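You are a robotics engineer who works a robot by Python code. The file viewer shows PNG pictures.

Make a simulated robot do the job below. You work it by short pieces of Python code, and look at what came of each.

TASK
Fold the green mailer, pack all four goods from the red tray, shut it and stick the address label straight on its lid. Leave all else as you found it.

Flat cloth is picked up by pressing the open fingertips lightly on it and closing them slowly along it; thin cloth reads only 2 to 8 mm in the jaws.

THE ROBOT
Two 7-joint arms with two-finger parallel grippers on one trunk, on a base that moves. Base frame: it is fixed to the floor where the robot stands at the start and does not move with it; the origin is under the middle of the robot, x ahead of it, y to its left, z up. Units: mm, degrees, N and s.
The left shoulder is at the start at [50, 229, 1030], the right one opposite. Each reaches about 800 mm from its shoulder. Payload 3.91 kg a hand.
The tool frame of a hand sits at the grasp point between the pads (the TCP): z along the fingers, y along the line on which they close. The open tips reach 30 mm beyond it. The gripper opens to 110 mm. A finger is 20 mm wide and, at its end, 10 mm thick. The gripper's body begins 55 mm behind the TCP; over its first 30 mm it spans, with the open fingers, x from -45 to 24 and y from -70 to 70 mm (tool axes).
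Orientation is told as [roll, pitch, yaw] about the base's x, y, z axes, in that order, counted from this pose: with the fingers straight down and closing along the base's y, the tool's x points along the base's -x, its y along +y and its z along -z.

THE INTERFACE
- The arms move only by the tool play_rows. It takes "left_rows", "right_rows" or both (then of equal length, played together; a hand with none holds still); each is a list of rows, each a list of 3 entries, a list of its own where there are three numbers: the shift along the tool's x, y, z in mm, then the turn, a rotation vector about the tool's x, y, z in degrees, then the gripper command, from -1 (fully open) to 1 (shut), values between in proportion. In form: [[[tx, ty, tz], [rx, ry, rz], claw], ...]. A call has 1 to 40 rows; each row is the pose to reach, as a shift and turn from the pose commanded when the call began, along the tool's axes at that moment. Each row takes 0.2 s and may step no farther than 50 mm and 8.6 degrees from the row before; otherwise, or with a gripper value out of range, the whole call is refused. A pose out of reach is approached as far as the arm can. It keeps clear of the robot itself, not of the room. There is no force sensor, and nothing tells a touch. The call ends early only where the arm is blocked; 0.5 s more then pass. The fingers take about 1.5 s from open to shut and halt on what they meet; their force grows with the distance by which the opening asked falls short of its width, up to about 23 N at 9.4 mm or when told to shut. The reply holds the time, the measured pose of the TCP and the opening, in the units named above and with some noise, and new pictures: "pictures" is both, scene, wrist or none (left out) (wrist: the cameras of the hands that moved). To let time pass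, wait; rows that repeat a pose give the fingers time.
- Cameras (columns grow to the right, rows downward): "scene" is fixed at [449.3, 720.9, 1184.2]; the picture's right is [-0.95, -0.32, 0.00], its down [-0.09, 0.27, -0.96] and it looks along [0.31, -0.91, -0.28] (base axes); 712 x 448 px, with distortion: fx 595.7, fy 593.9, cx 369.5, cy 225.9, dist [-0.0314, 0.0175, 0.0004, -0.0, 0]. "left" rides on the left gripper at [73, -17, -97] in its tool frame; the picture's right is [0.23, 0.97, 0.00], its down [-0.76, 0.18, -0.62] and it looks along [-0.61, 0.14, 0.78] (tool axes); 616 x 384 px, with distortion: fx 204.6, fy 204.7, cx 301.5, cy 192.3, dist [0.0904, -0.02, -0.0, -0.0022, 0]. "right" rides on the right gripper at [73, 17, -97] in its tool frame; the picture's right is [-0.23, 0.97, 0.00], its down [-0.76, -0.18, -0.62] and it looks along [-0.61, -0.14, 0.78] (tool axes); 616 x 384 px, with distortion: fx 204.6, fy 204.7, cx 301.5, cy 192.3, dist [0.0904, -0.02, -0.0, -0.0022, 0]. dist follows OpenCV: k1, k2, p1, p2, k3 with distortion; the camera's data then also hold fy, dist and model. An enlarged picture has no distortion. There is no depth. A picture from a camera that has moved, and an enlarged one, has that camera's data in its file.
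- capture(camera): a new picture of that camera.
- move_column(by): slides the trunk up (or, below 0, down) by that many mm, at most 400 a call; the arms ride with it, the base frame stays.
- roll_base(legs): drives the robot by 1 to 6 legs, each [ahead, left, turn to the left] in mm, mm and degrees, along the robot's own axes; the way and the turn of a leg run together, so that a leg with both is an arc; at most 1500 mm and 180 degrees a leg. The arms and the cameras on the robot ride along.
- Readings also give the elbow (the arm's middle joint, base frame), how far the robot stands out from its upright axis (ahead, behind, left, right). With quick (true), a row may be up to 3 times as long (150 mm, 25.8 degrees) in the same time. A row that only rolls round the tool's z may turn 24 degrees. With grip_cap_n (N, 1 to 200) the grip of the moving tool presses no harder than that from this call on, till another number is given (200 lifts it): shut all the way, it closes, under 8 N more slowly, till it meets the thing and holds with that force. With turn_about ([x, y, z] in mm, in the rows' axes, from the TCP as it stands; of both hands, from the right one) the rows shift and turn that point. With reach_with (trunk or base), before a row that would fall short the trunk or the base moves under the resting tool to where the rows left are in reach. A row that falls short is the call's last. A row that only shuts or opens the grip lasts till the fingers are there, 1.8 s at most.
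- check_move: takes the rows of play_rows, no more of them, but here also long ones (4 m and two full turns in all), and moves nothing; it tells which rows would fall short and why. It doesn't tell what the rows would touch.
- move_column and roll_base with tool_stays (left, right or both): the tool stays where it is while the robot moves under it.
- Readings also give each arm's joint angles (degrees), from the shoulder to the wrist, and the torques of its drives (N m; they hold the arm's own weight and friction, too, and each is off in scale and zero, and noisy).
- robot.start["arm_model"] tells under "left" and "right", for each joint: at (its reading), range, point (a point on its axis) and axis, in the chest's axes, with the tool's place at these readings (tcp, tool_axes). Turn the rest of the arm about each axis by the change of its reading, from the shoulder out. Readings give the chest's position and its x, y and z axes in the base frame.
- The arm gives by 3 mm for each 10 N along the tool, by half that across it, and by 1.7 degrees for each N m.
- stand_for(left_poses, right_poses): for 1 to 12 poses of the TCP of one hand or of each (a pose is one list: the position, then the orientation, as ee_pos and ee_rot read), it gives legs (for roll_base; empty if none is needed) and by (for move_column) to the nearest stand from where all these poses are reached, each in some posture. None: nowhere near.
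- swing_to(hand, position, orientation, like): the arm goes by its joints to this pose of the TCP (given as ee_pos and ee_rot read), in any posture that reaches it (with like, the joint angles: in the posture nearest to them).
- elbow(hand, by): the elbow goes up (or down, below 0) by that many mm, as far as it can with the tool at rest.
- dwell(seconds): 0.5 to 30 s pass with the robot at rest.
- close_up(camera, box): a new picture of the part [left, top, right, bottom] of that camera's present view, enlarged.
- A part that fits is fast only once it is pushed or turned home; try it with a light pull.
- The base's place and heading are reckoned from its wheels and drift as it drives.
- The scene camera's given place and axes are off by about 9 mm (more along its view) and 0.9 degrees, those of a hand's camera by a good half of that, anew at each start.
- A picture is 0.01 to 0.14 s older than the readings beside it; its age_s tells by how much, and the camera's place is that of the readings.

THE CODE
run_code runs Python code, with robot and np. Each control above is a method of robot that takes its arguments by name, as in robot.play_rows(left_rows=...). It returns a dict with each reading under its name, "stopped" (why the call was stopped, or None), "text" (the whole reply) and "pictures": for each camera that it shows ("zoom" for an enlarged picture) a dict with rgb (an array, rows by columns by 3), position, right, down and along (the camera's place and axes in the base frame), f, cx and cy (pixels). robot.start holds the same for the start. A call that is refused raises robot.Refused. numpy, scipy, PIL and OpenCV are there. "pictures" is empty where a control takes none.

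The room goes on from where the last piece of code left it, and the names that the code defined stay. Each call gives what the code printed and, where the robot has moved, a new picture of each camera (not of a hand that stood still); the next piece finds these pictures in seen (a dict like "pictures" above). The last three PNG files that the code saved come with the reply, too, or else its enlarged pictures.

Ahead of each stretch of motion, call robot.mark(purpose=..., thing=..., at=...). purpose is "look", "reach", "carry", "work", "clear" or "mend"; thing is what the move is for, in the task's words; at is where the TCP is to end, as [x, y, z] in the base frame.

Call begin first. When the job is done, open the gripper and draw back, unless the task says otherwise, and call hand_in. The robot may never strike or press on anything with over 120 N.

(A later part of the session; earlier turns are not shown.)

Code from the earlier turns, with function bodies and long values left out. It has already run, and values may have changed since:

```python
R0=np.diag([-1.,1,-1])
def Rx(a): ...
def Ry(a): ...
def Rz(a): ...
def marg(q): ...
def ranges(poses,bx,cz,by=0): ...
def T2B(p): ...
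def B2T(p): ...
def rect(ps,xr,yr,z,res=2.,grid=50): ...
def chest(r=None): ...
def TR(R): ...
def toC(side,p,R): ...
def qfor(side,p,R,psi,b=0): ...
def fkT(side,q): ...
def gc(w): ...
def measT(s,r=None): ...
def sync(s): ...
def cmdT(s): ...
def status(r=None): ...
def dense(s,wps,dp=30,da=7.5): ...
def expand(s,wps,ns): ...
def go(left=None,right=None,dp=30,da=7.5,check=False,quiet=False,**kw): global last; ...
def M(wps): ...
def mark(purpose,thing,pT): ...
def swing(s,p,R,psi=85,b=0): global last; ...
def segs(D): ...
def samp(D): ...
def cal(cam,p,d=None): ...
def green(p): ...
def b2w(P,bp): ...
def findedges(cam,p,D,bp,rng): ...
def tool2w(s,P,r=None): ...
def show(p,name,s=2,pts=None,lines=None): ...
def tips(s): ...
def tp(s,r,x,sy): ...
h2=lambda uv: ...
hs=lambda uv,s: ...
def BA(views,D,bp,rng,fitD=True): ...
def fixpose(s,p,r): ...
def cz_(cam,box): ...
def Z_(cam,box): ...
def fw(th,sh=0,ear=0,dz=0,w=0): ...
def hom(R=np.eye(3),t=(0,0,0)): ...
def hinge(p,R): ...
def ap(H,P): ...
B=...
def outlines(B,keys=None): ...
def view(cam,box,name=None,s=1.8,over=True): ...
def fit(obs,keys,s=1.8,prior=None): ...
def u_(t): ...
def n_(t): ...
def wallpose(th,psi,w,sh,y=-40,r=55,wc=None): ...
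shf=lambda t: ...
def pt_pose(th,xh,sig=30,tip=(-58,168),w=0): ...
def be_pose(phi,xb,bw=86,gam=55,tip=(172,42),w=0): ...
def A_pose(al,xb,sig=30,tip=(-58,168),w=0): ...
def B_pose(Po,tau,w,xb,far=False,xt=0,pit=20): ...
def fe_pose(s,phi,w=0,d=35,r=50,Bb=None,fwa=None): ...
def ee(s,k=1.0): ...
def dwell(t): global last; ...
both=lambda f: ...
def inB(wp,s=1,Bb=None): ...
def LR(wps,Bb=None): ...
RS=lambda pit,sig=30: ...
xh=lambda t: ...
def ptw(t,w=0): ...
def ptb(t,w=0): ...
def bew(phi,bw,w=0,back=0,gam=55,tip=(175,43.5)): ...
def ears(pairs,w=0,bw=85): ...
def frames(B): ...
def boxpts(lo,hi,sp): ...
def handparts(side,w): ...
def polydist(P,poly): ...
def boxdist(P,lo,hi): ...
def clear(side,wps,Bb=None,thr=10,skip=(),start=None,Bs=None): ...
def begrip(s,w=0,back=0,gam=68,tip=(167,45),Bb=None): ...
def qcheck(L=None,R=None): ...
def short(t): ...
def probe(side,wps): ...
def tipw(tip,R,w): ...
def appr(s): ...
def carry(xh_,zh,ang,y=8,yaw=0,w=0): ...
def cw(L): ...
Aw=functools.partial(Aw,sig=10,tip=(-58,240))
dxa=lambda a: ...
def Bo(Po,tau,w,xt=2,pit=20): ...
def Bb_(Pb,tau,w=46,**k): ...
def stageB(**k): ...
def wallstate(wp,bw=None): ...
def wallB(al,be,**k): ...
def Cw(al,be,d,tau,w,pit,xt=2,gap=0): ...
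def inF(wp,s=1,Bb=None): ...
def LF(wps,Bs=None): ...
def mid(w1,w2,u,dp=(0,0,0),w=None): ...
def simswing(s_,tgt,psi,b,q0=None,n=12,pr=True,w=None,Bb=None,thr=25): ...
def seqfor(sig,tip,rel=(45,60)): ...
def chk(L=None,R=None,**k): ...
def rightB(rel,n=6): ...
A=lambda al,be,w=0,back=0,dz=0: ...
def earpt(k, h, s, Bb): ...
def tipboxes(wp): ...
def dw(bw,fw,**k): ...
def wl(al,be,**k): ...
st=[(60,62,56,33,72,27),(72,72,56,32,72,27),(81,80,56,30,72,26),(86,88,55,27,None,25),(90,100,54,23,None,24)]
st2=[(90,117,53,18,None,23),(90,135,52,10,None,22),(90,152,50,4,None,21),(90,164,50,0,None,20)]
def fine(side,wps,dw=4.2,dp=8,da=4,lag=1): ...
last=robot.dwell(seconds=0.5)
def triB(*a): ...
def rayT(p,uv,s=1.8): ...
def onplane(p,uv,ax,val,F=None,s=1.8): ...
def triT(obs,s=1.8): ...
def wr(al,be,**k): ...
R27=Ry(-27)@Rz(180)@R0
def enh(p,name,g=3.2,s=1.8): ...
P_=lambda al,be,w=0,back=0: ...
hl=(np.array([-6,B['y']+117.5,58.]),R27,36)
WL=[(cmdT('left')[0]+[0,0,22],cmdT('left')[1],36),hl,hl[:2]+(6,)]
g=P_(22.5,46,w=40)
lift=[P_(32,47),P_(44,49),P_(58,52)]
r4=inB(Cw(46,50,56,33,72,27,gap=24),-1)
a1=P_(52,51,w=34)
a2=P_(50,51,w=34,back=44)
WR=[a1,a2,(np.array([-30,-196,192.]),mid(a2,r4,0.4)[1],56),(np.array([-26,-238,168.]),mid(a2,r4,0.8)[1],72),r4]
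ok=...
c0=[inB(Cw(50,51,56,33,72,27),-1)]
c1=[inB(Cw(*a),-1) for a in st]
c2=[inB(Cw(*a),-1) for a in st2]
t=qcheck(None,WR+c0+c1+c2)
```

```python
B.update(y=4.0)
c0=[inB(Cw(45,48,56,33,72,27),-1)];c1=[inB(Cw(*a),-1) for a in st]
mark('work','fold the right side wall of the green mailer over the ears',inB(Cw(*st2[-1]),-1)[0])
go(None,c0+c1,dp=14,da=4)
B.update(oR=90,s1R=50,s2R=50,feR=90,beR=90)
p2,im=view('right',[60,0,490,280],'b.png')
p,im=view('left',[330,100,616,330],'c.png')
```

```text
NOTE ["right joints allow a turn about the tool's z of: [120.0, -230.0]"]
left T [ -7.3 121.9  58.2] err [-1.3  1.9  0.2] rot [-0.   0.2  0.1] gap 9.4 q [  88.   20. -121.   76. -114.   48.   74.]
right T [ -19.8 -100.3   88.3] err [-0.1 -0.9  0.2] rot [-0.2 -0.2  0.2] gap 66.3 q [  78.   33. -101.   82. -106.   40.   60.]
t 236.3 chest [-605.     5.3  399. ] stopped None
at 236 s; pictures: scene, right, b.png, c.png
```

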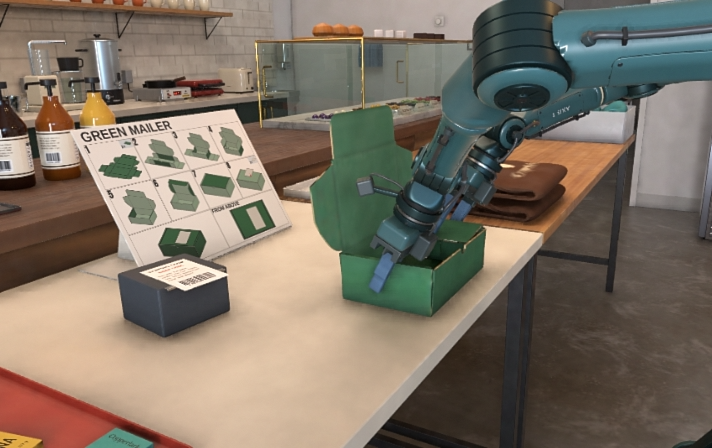

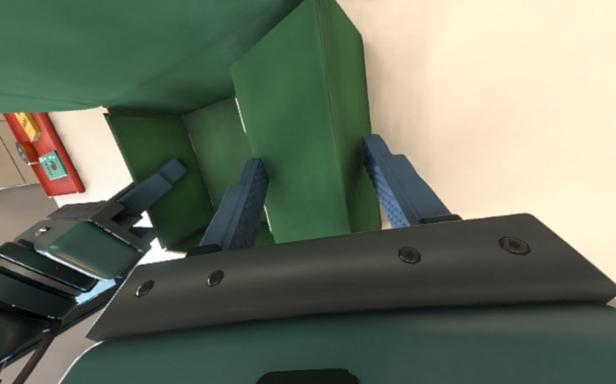

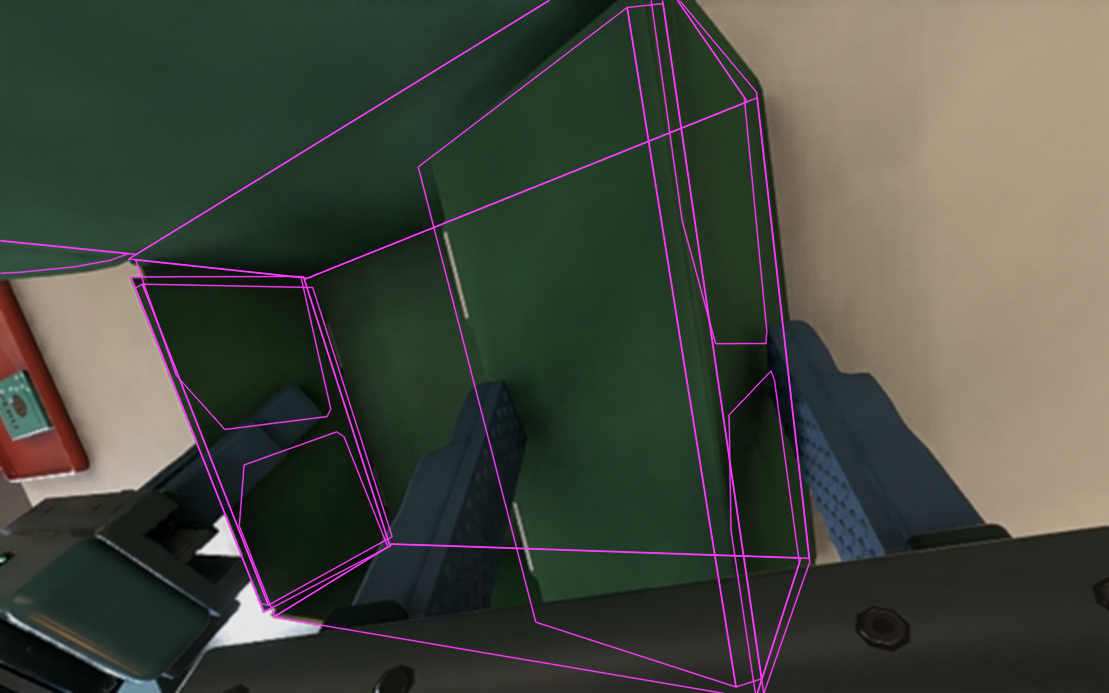

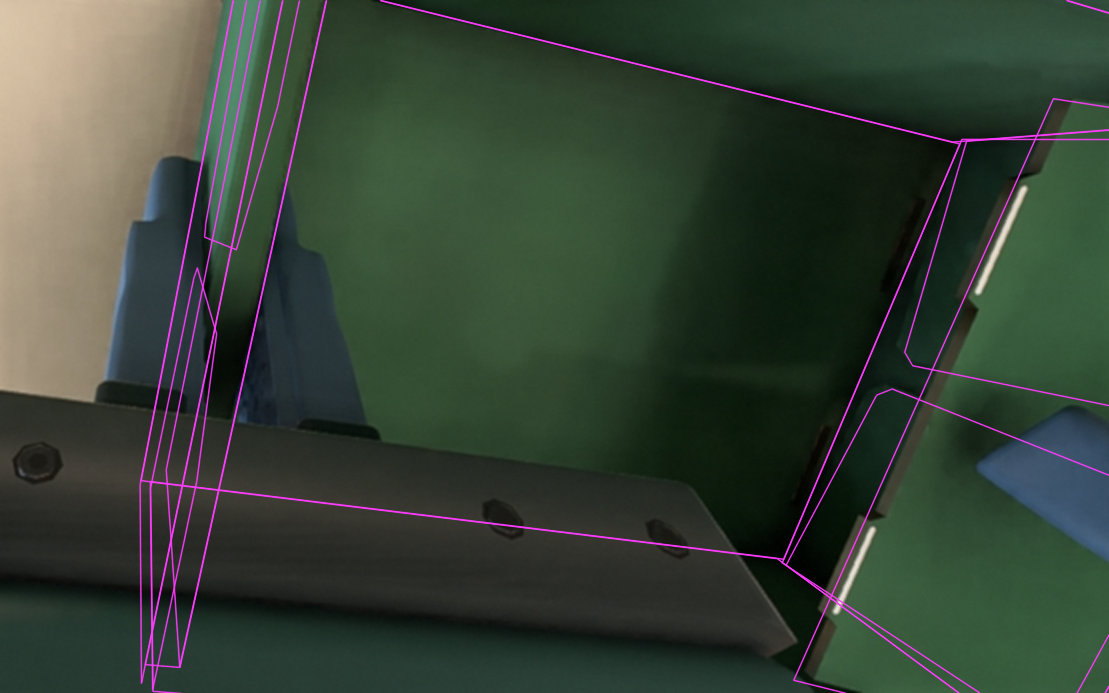

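```python
B.update(y=3.5)
st2=[(90,117,53,18,None,25),(90,135,52,10,None,26),(90,152,50,4,None,27),(90,161,49,0,None,27)]
c2=[inB(Cw(*a,xt=x),-1) for a,x in zip(st2,(4,7,10,12))]
pe,Re,we=c2[-1];yw=B['y']-116.5
fin=[(np.array([pe[0],pe[1]-3,pe[2]+2]),Re,20),(np.array([pe[0],yw+2,pe[2]+2.5]),Re,13),(np.array([pe[0],yw,pe[2]+2.5]),Re,0,4)]
WR=fine('right',c2)+fin;print([round(w[2],1) for w in WR],pe,yw)
go(None,WR,dp=14,da=6)
B.update(s1R=65,s2R=115)
p,im=view('left',[480,120,616,300],'c.png',over=False)
p2,im=view('right',[60,0,490,280],'b.png',over=False)
```

```text
[66.0, 62.4, 58.7, 54.8, 50.9, 47.0, 42.6, 38.1, 33.7, 26.3, 20, 13, 0] [ -11.2 -105.4   61.7] -113.0
NOTE ["right joints allow a turn about the tool's z of: [140.0, -250.0]"]
left T [ -7.  122.2  58.2] err [-1.   2.2  0.2] rot [-0.   0.4  0.4] gap 9.4 q [  88.   20. -120.   76. -114.   48.   74.]
right T [ -12.3 -114.    64.5] err [-1.1 -1.   0.3] rot [0.1 0.1 0.5] gap 11.6 q [  83.   23. -110.   78. -120.   54.   70.]
t 240.4 chest [-604.     6.3  396.7] stopped None
at 242 s; pictures: scene, right, c.png, b.png
```

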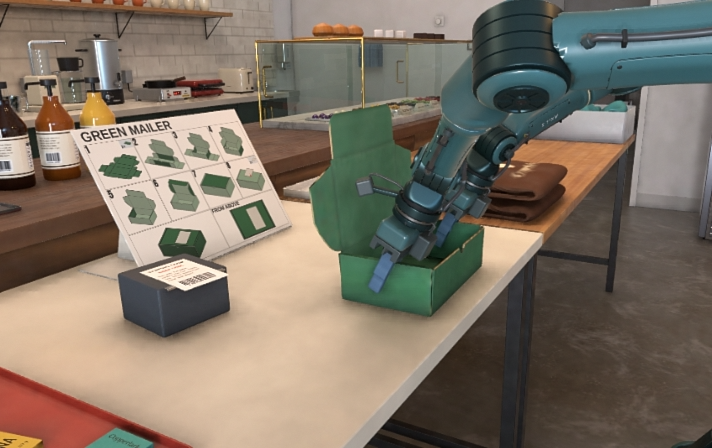

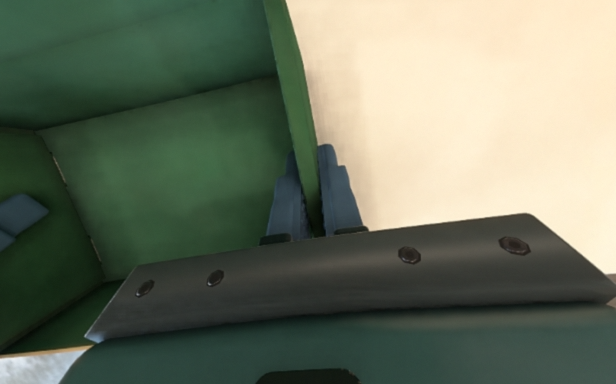

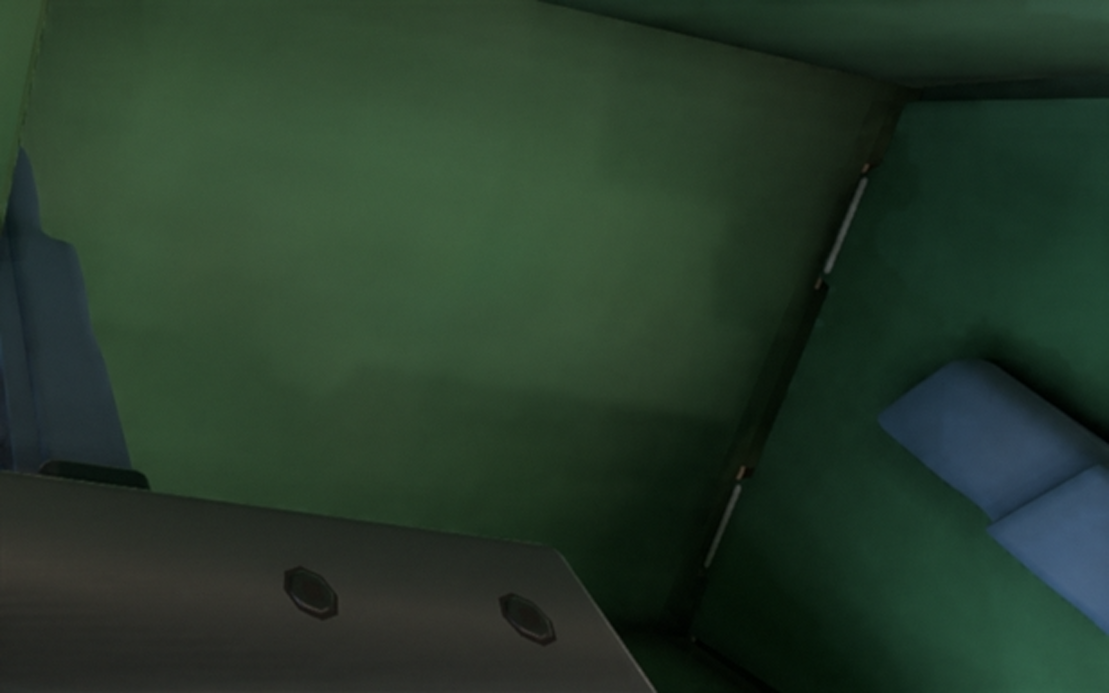

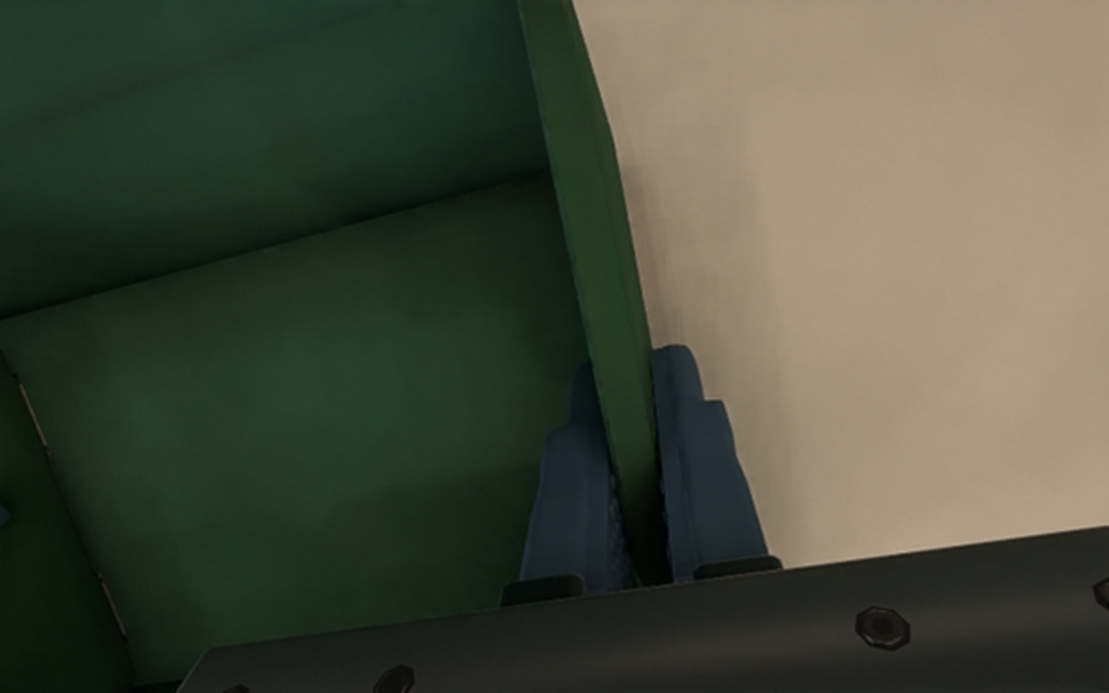

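```python
p,im=view('left',[535,160,575,225],'a.png',over=False)
pr_,Rr=cmdT('right');tqr=np.array(last['right_joint torques'])
WR=[(np.array([pr_[0]+3,pr_[1]-1,54.]),Rr,7,3),(np.array([pr_[0]+7,pr_[1]-1,42.]),Rr,7,2),(np.array([pr_[0]+7,pr_[1]-1,29.]),Rr,7,3),(np.array([pr_[0]+7,pr_[1]-1,29.]),Rr,7,1)]
mark('work','press the top of the right side wall of the green mailer down till its tabs click',WR[-1][0])
go(None,WR);print(np.array(last['right_joint torques'])-tqr)
p,im=view('left',[535,160,575,225],'c.png',over=False)
p,im=view('left',[480,120,616,300],'b.png',over=False)
```

```text
NOTE ["right joints allow a turn about the tool's z of: [140.0, -250.0]"]
left T [ -7.  120.9  58. ] err [-1.   0.9 -0. ] rot [0.1 0.4 0.8] gap 9.5 q [  88.   20. -120.   76. -114.   48.   74.]
right T [  -4.4 -114.7   43.3] err [-0.2 -0.7 14.3] rot [0.1 1.2 0.4] gap 9.9 q [  80.   21. -109.   72. -118.   52.   66.]
t 243.8 chest [-607.     5.9  397.1] stopped None
[-14.2  -1.4  -6.4   0.9   1.   -0.4  -0.2]
at 244 s; pictures: scene, right, a.png, c.png, b.png
```

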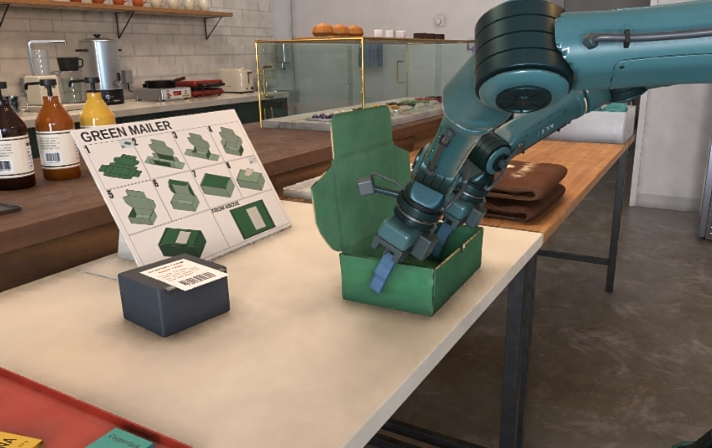

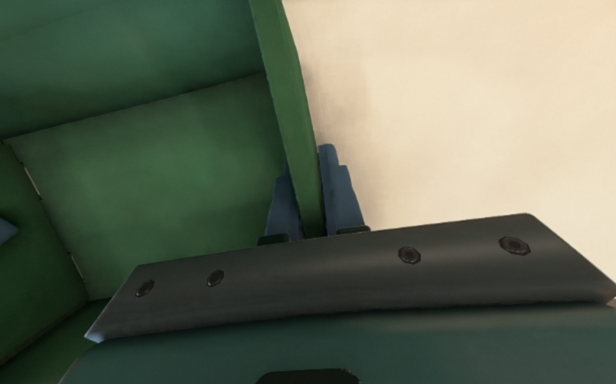

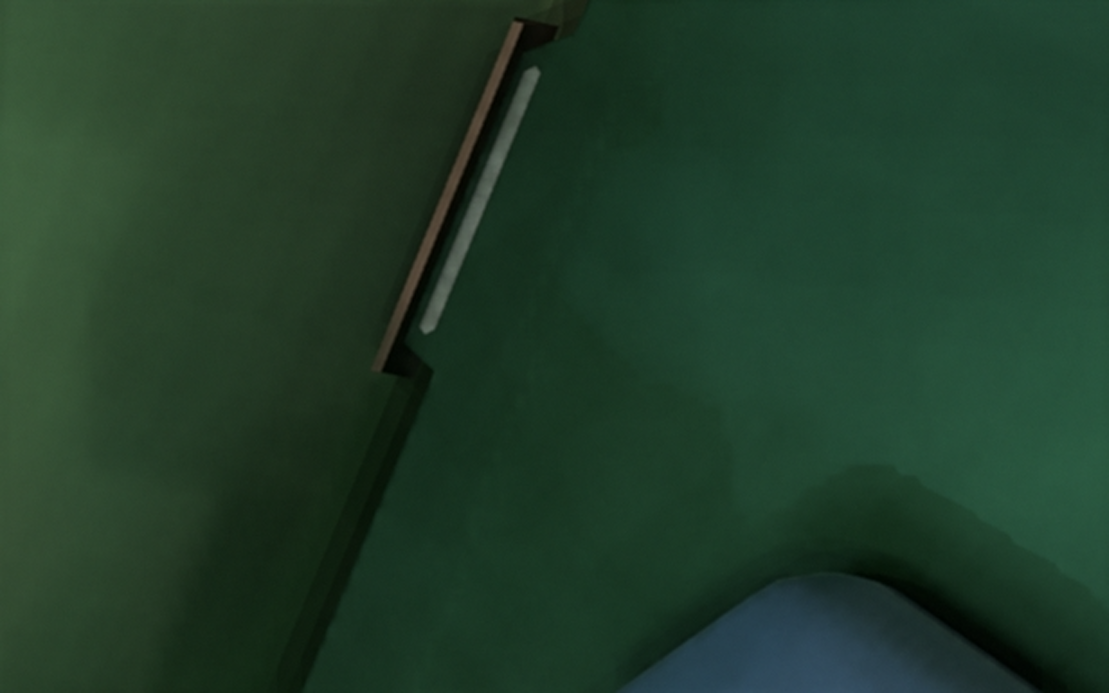

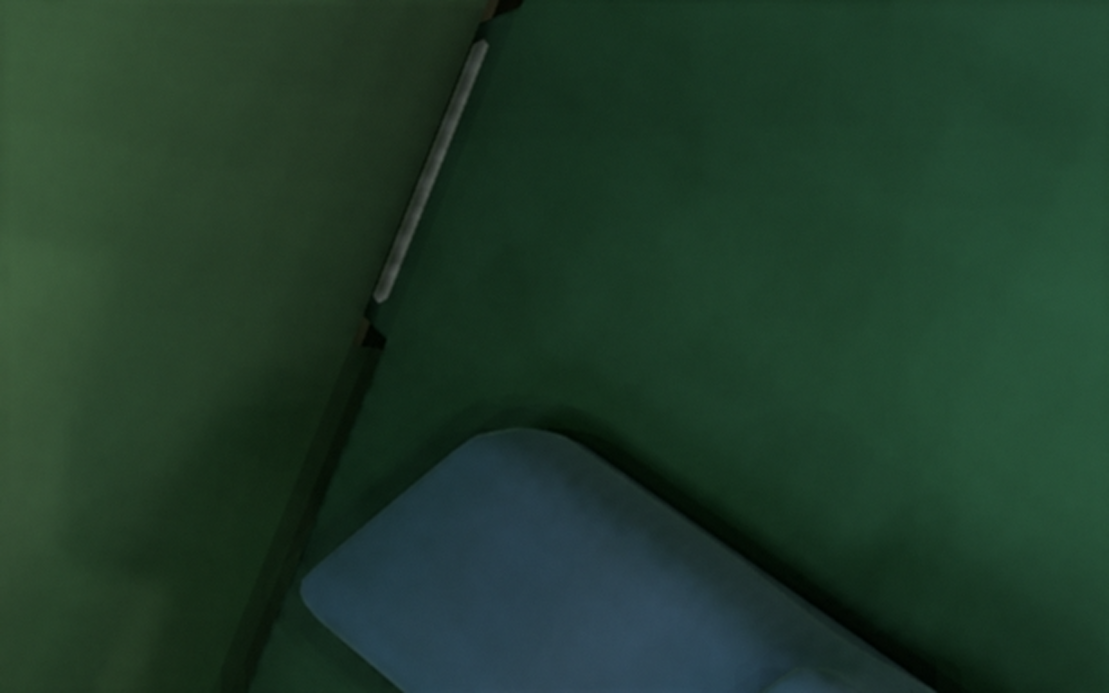

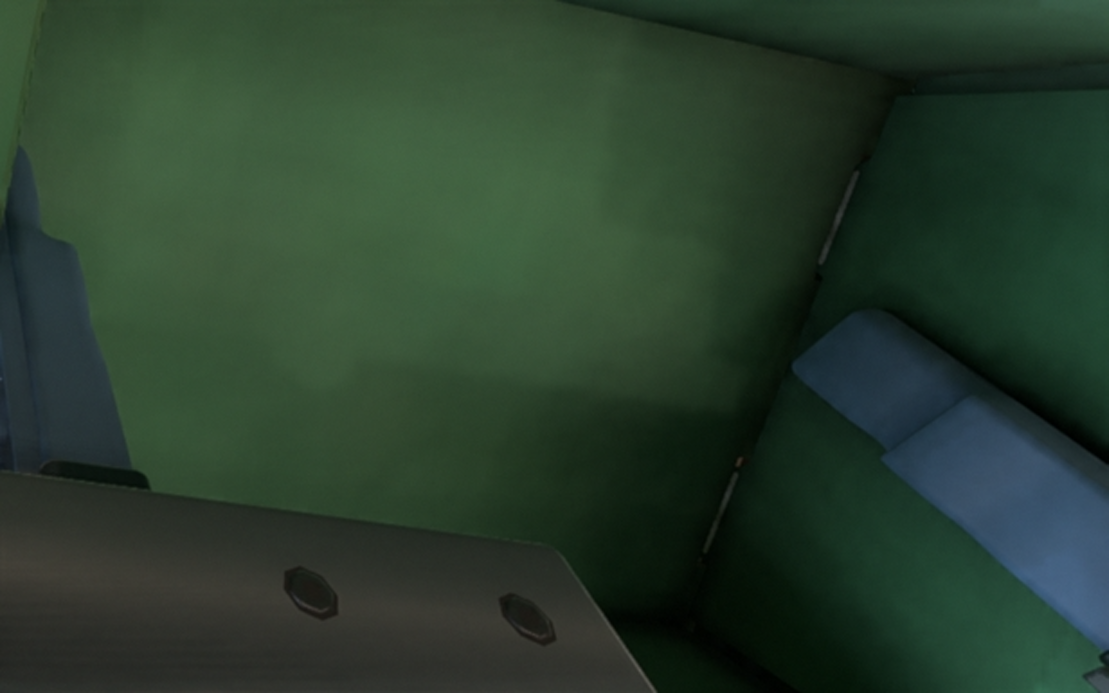

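```python
pa,im=view('right',[12,150,60,210],'a.png',over=False)
pb,im=view('right',[55,235,103,295],'b.png',over=False)
pc_,im=view('scene',[335,235,385,275],'c.png',over=False)
print(B2T(pa['position']))
```

```text
[  19.  -124.5  158.1]
at 244 s; pictures: a.png, b.png, c.png
```

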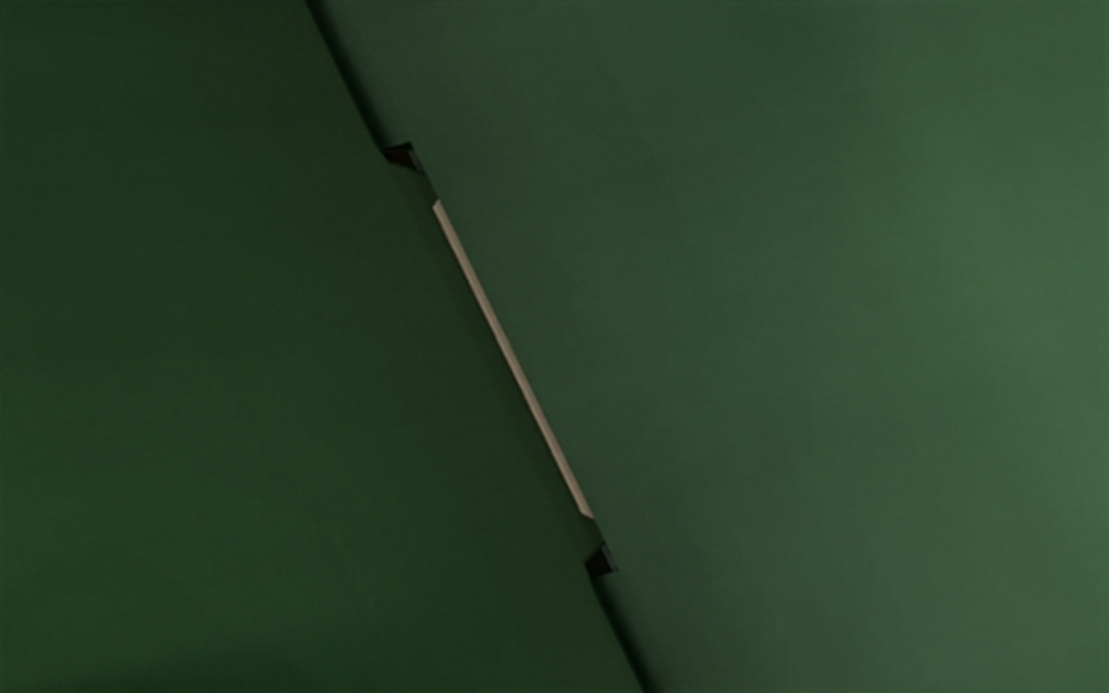

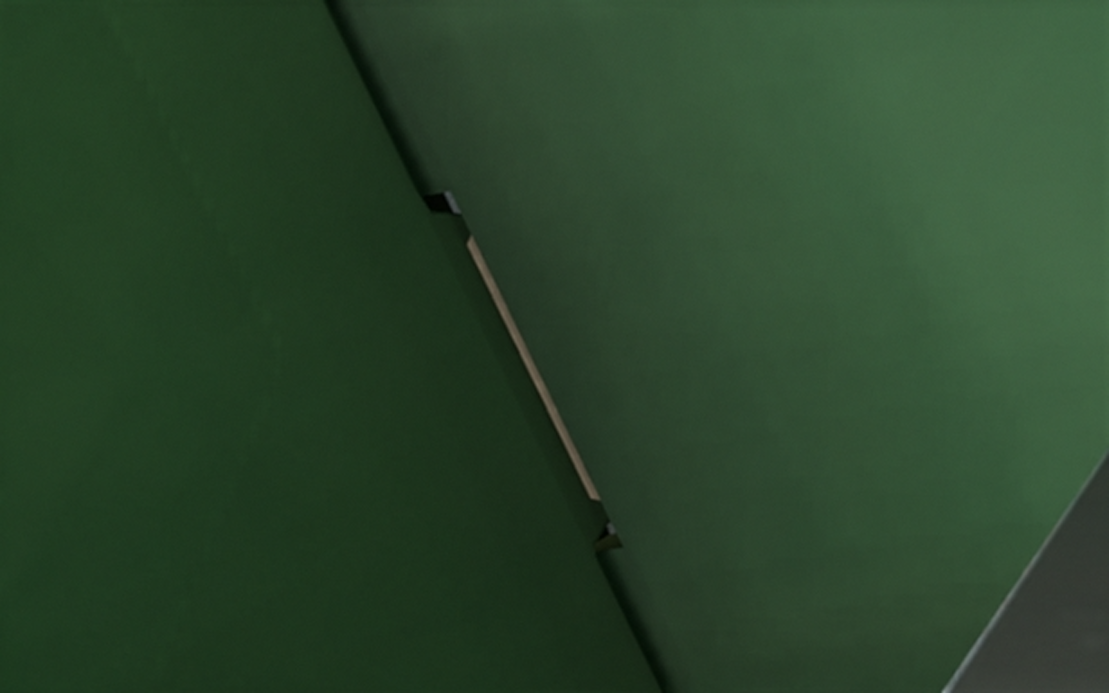

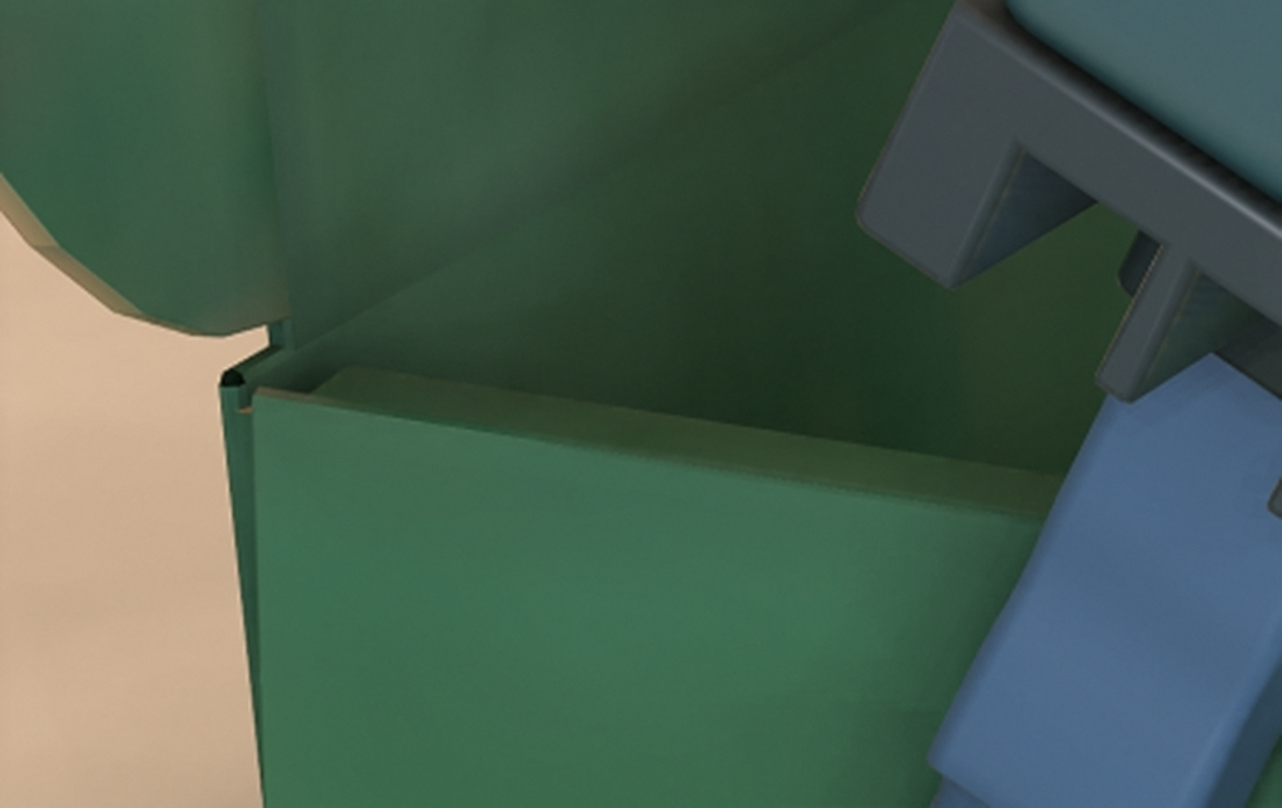

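```python
pr_,Rr=cmdT('right');yw=-114.0;piv=np.array([0,yw,78.]);Q=Rx(-12)
p0=np.array([pr_[0],yw,46.]);pq=piv+Q@(p0-piv)
WR=[(np.array([pr_[0],yw,38.]),Rr,36,2),(pq+[0,0,-5],Q@Rr,36,3),(pq+[0,0,-12],Q@Rr,36,2),(pq+[0,0,-19],Q@Rr,36,2),(pq+[0,0,-19],Q@Rr,36,1)]
go(None,WR);print(np.array(last['right_joint torques'])-tqr)
p,im=view('left',[535,150,575,215],'c.png',over=False)
p,im=view('left',[480,120,616,300],'b.png',over=False)
```

```text
NOTE ["right joints allow a turn about the tool's z of: [130.0, -250.0]"]
left T [ -6.8 120.8  58.4] err [-0.8  0.8  0.4] rot [0.2 0.2 1. ] gap 9.5 q [  88.   20. -120.   76. -114.   48.   74.]
right T [  -3.4 -119.3   41.9] err [ 0.7  1.3 14.2] rot [0.4 1.7 0.8] gap 35.9 q [  81.   16. -114.   68. -120.   60.   66.]
t 245.8 chest [-607.6    5.3  398.5] stopped None
[-14.1  -0.9  -5.8  -0.8   0.6  -0.4   0.3]
at 246 s; pictures: scene, right, c.png, b.png
```

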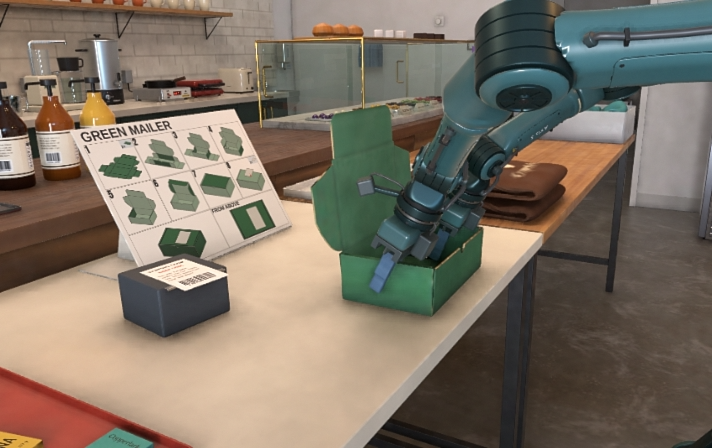

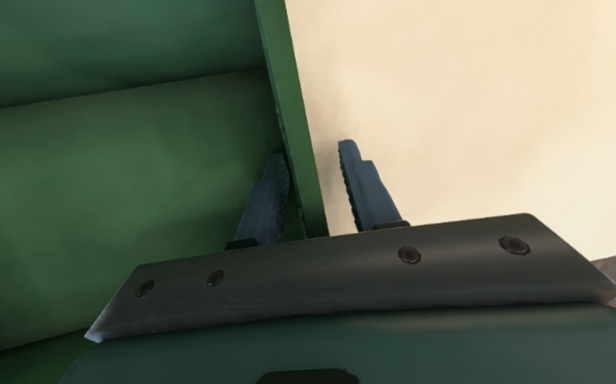

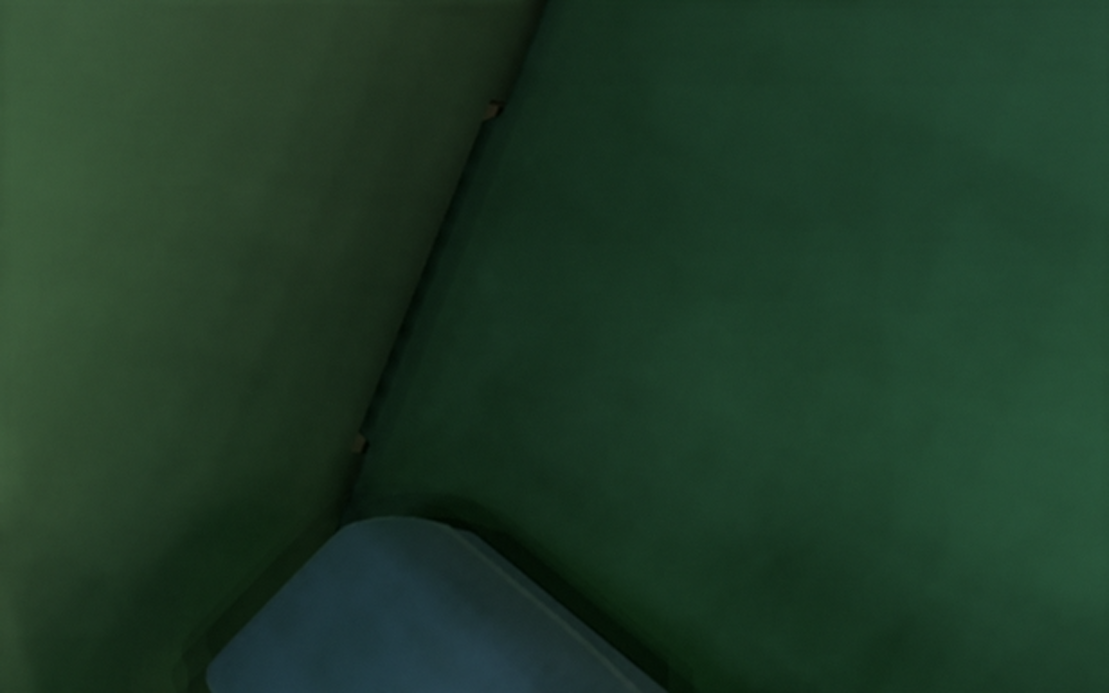

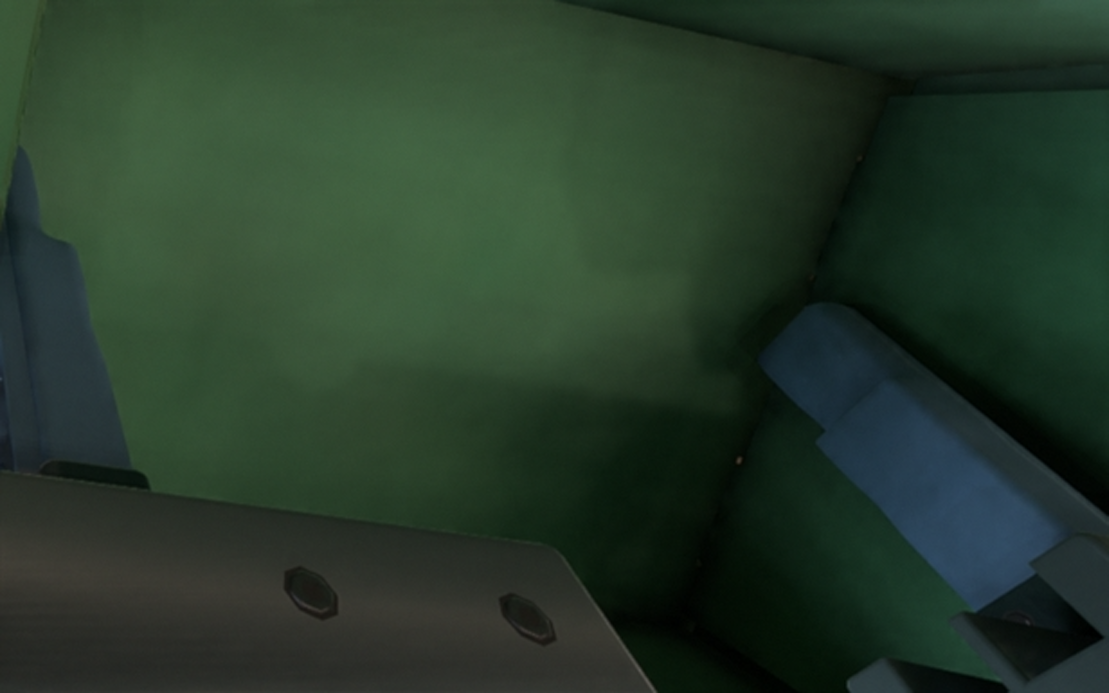

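```python
pr_,Rq=cmdT('right');R27r=inB((np.zeros(3),R27),-1)[1]
hr=(np.array([-6,-114.,58.]),R27r,30)
mark('clear','right side wall of the green mailer: see that it holds',hr[0])
go(None,[(pr_+[0,0,22],Rq,36,2),hr+(3,)])
p,im=view('left',[535,150,575,215],'c.png',over=False)
p,im=view('left',[480,120,616,300],'b.png',over=False)
p2,im=view('right',[0,130,130,300],'a.png',over=False)
```

```text
NOTE ["right joints allow a turn about the tool's z of: [140.0, -250.0]"]
left T [ -7.5 120.9  58.8] err [-1.5  0.9  0.8] rot [-0.   0.2  0.3] gap 9.4 q [  88.   20. -120.   76. -114.   48.   74.]
right T [  -6.7 -113.8   59.1] err [-0.7  0.2  1.1] rot [-0.1  0.1 -0. ] gap 30.2 q [  81.   22. -109.   75. -120.   53.   69.]
t 247.6 chest [-604.2    5.3  399.2] stopped None
at 248 s; pictures: scene, right, c.png, b.png, a.png
```

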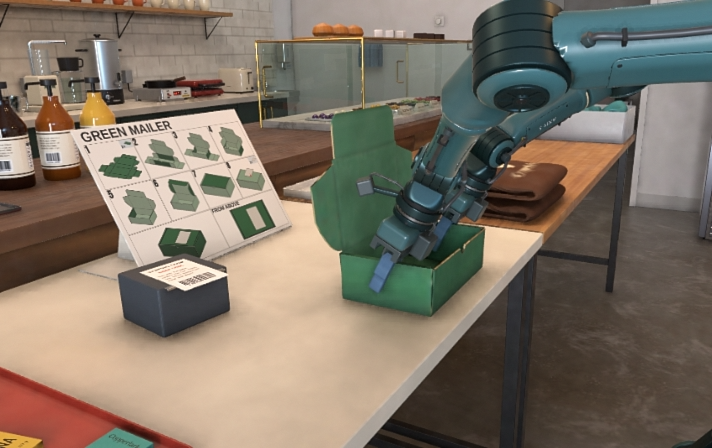

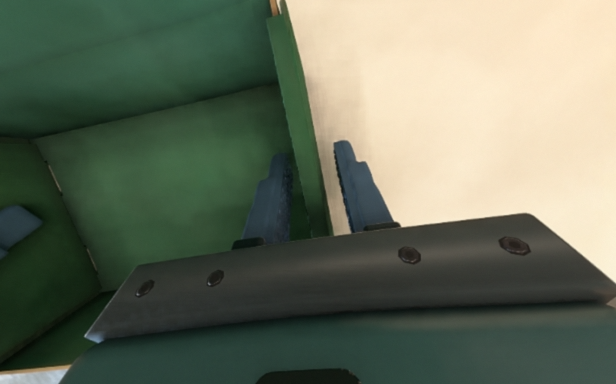

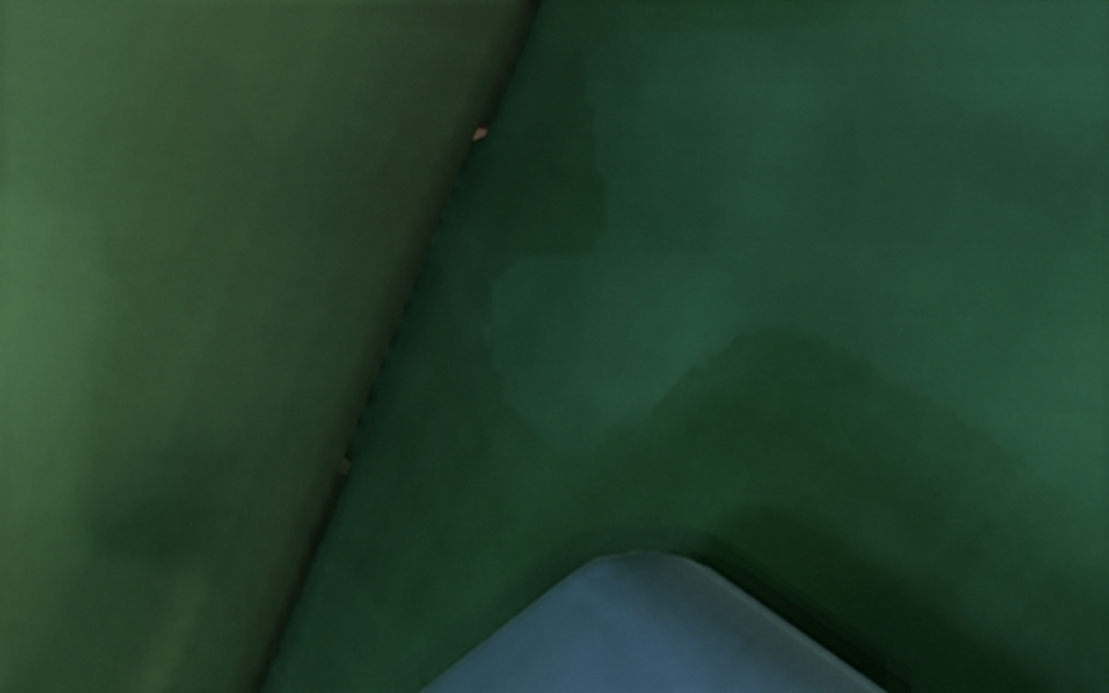

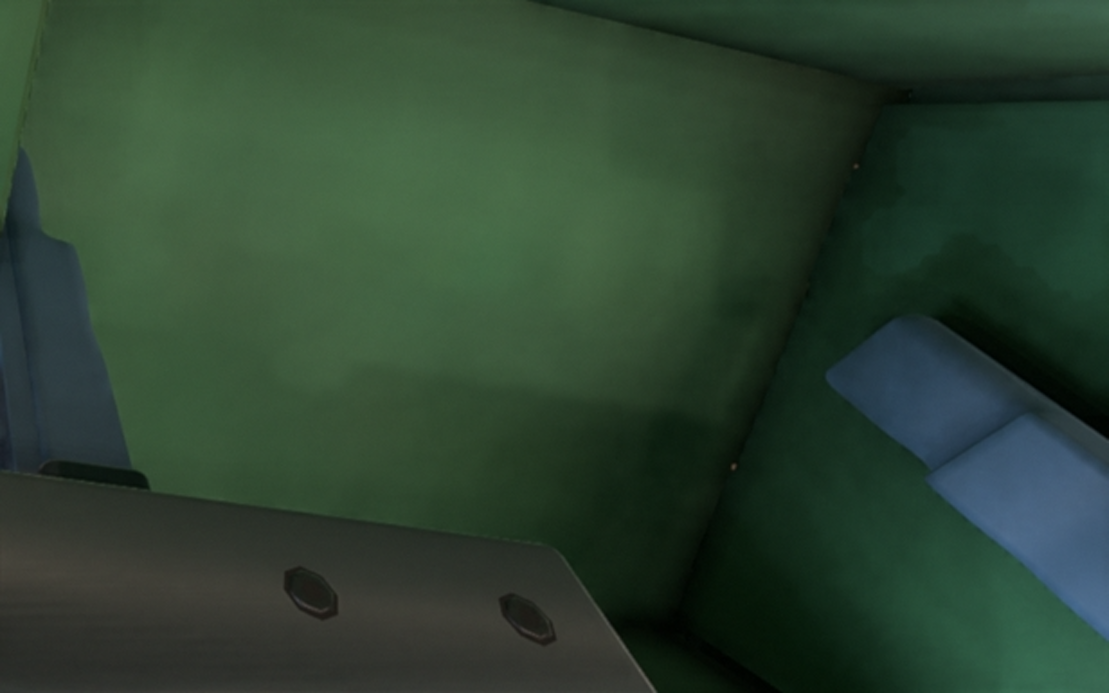

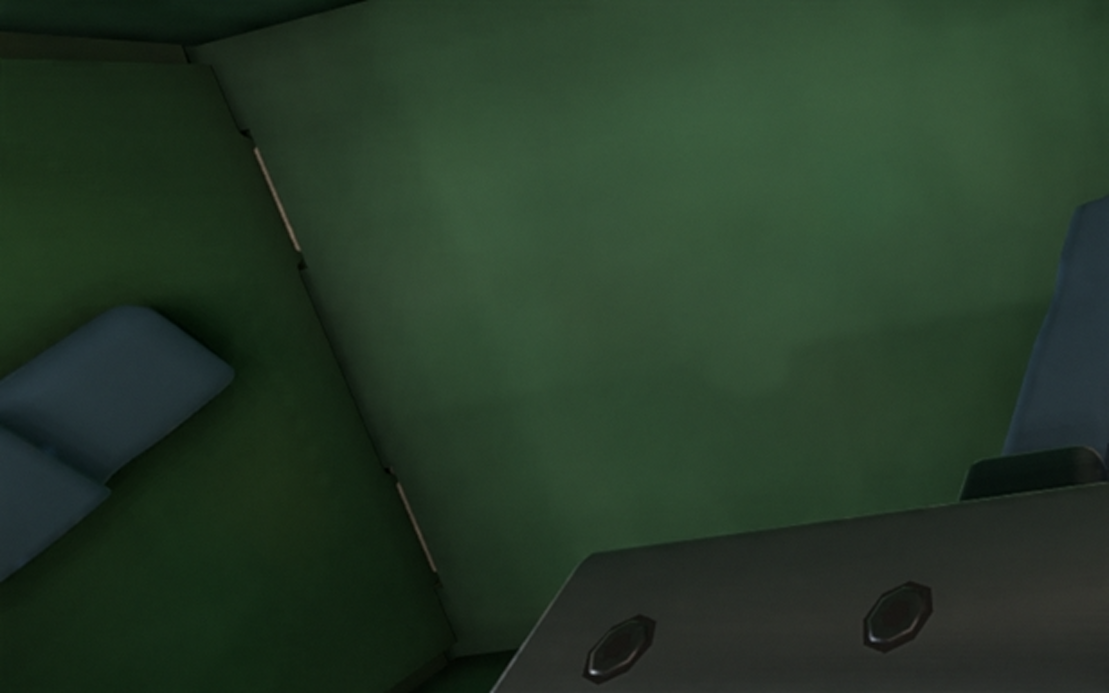

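```python
pl,Rl=cmdT('left')
mark('clear','left side wall of the green mailer: see that it holds',pl)
go([(pl,Rl,34)],None)
p2,im=view('right',[0,130,130,300],'a.png',over=False)
pa,im=view('right',[30,145,78,205],'b.png',over=False)
```

```text
NOTE ["left joints allow a turn about the tool's z of: [250.0, -140.0]"]
left T [ -7.6 121.   58.9] err [-1.6  1.   0.9] rot [-0.   0.2  0.3] gap 34.3 q [  88.   20. -120.   76. -114.   48.   74.]
right T [  -6.8 -113.6   59.2] err [-0.8  0.4  1.2] rot [-0.2 -0.2  0. ] gap 30.2 q [  82.   22. -109.   76. -120.   53.   69.]
t 248.4 chest [-604.2    5.4  399.2] stopped None
at 248 s; pictures: scene, left, a.png, b.png
```

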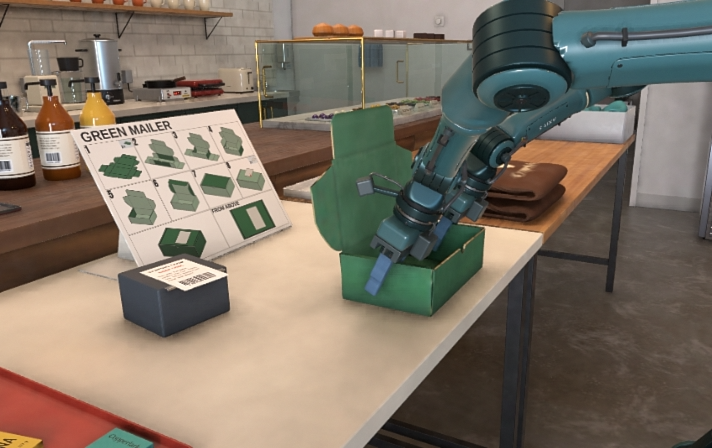

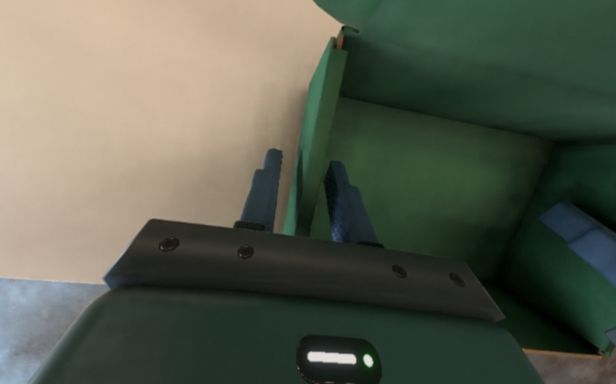

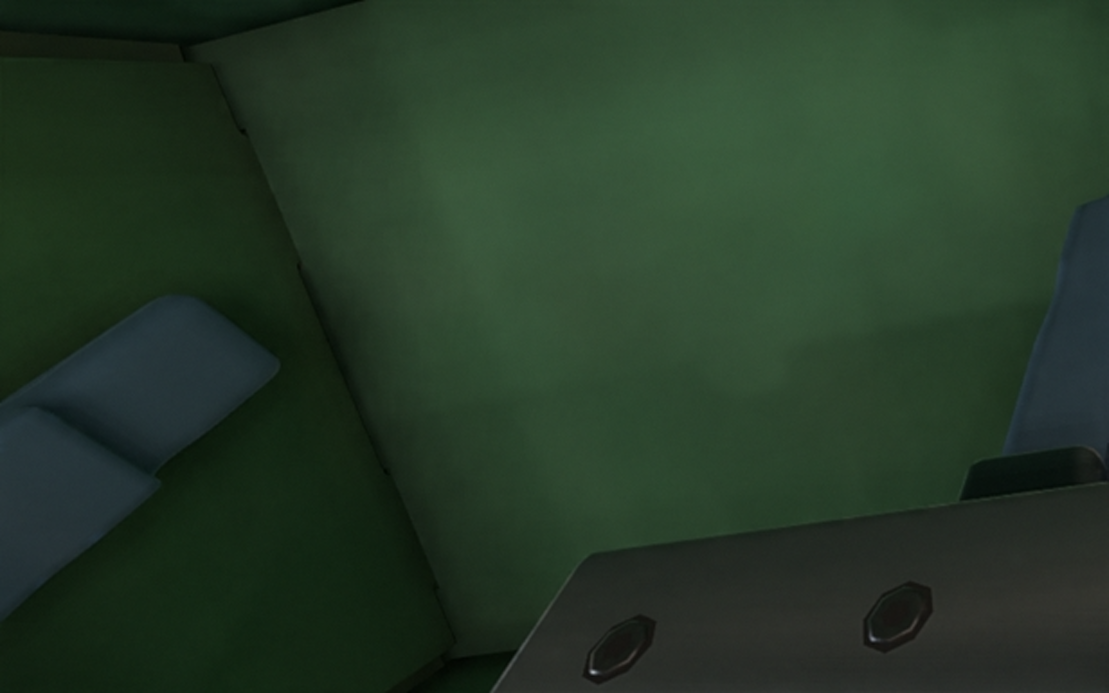

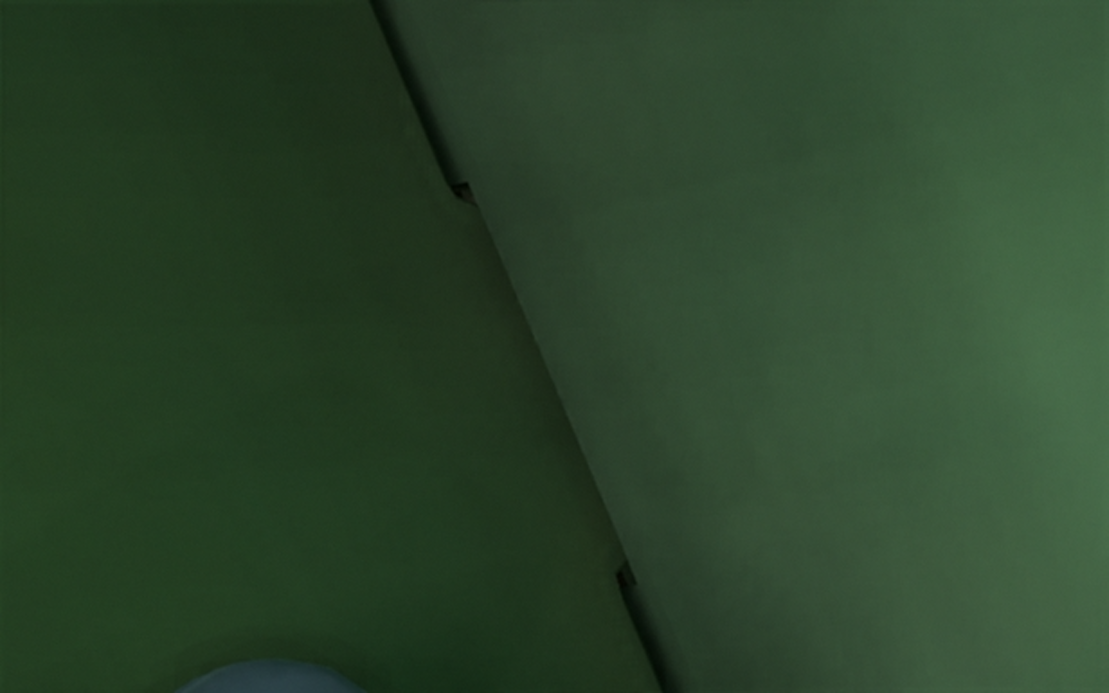

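```python
B.update(oL=90,oR=90,s1L=90,s2L=90,s1R=90,s2R=90,feL=90,feR=90,beL=90,beR=90,bw=84.5,fw=87,x=-9,y=3.5)
pl,Rl=cmdT('left');pr_,Rr=cmdT('right')
RL=Rz(42)@Ry(-36)@Rz(180)@R0
WL=[(pl-Rl[:,2]*72,Rl,34),(np.array([-62,230,185.]),mid((pl,Rl,0),(pl,RL,0),0.35)[1],90),(np.array([-30,430,205.]),RL,90)]
WR=[(pr_-Rr[:,2]*72,Rr,30),(np.array([-110,-230,175.]),Rr,30),(np.array([-220,-410,190.]),Rr,30)]
clear('left',WL,thr=12);clear('right',WR,thr=12)
t=qcheck(WL,WR);print(t[:300]);assert 'every row' in t
mark('reach','goods in the red tray',WL[-1][0])
go(WL,WR,dp=35,da=7)
pL,im=view('left',[0,0,616,384],'a.png',over=False)
p3,im3=view('scene',[290,100,550,330],'b.png')
```

```text
left clear: {('f+', 's2L'): (12.0, 0.6), ('f-', 'oL'): (12.0, 0.73)}
right clear: {('f+', 'oR'): (11.0, 0.73), ('f-', 's1R'): (10.5, 0.07), ('f-', 's2R'): (9.0, 0.07)}
every row is in reach
NOTE ["left joints allow a turn about the tool's z of: [260.0, -90.0]", "right joints allow a turn about the tool's z of: [140.0, -200.0]"]
left T [-32.  430.3 205.3] err [-2.   0.3  0.3] rot [-0.1  0.1  0.2] gap 90.2 q [ 109.   56. -124.   91. -117.   66.   86.]
right T [-220.4 -409.9  193.3] err [-0.4  0.1  3.3] rot [-0.2 -0.2  0. ] gap 30.2 q [ 101.   98. -108.  126. -109.   62.   32.]
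t 252.0 chest [-604.8    6.2  396.8] stopped None
at 252 s; pictures: scene, right, left, a.png, b.png
```

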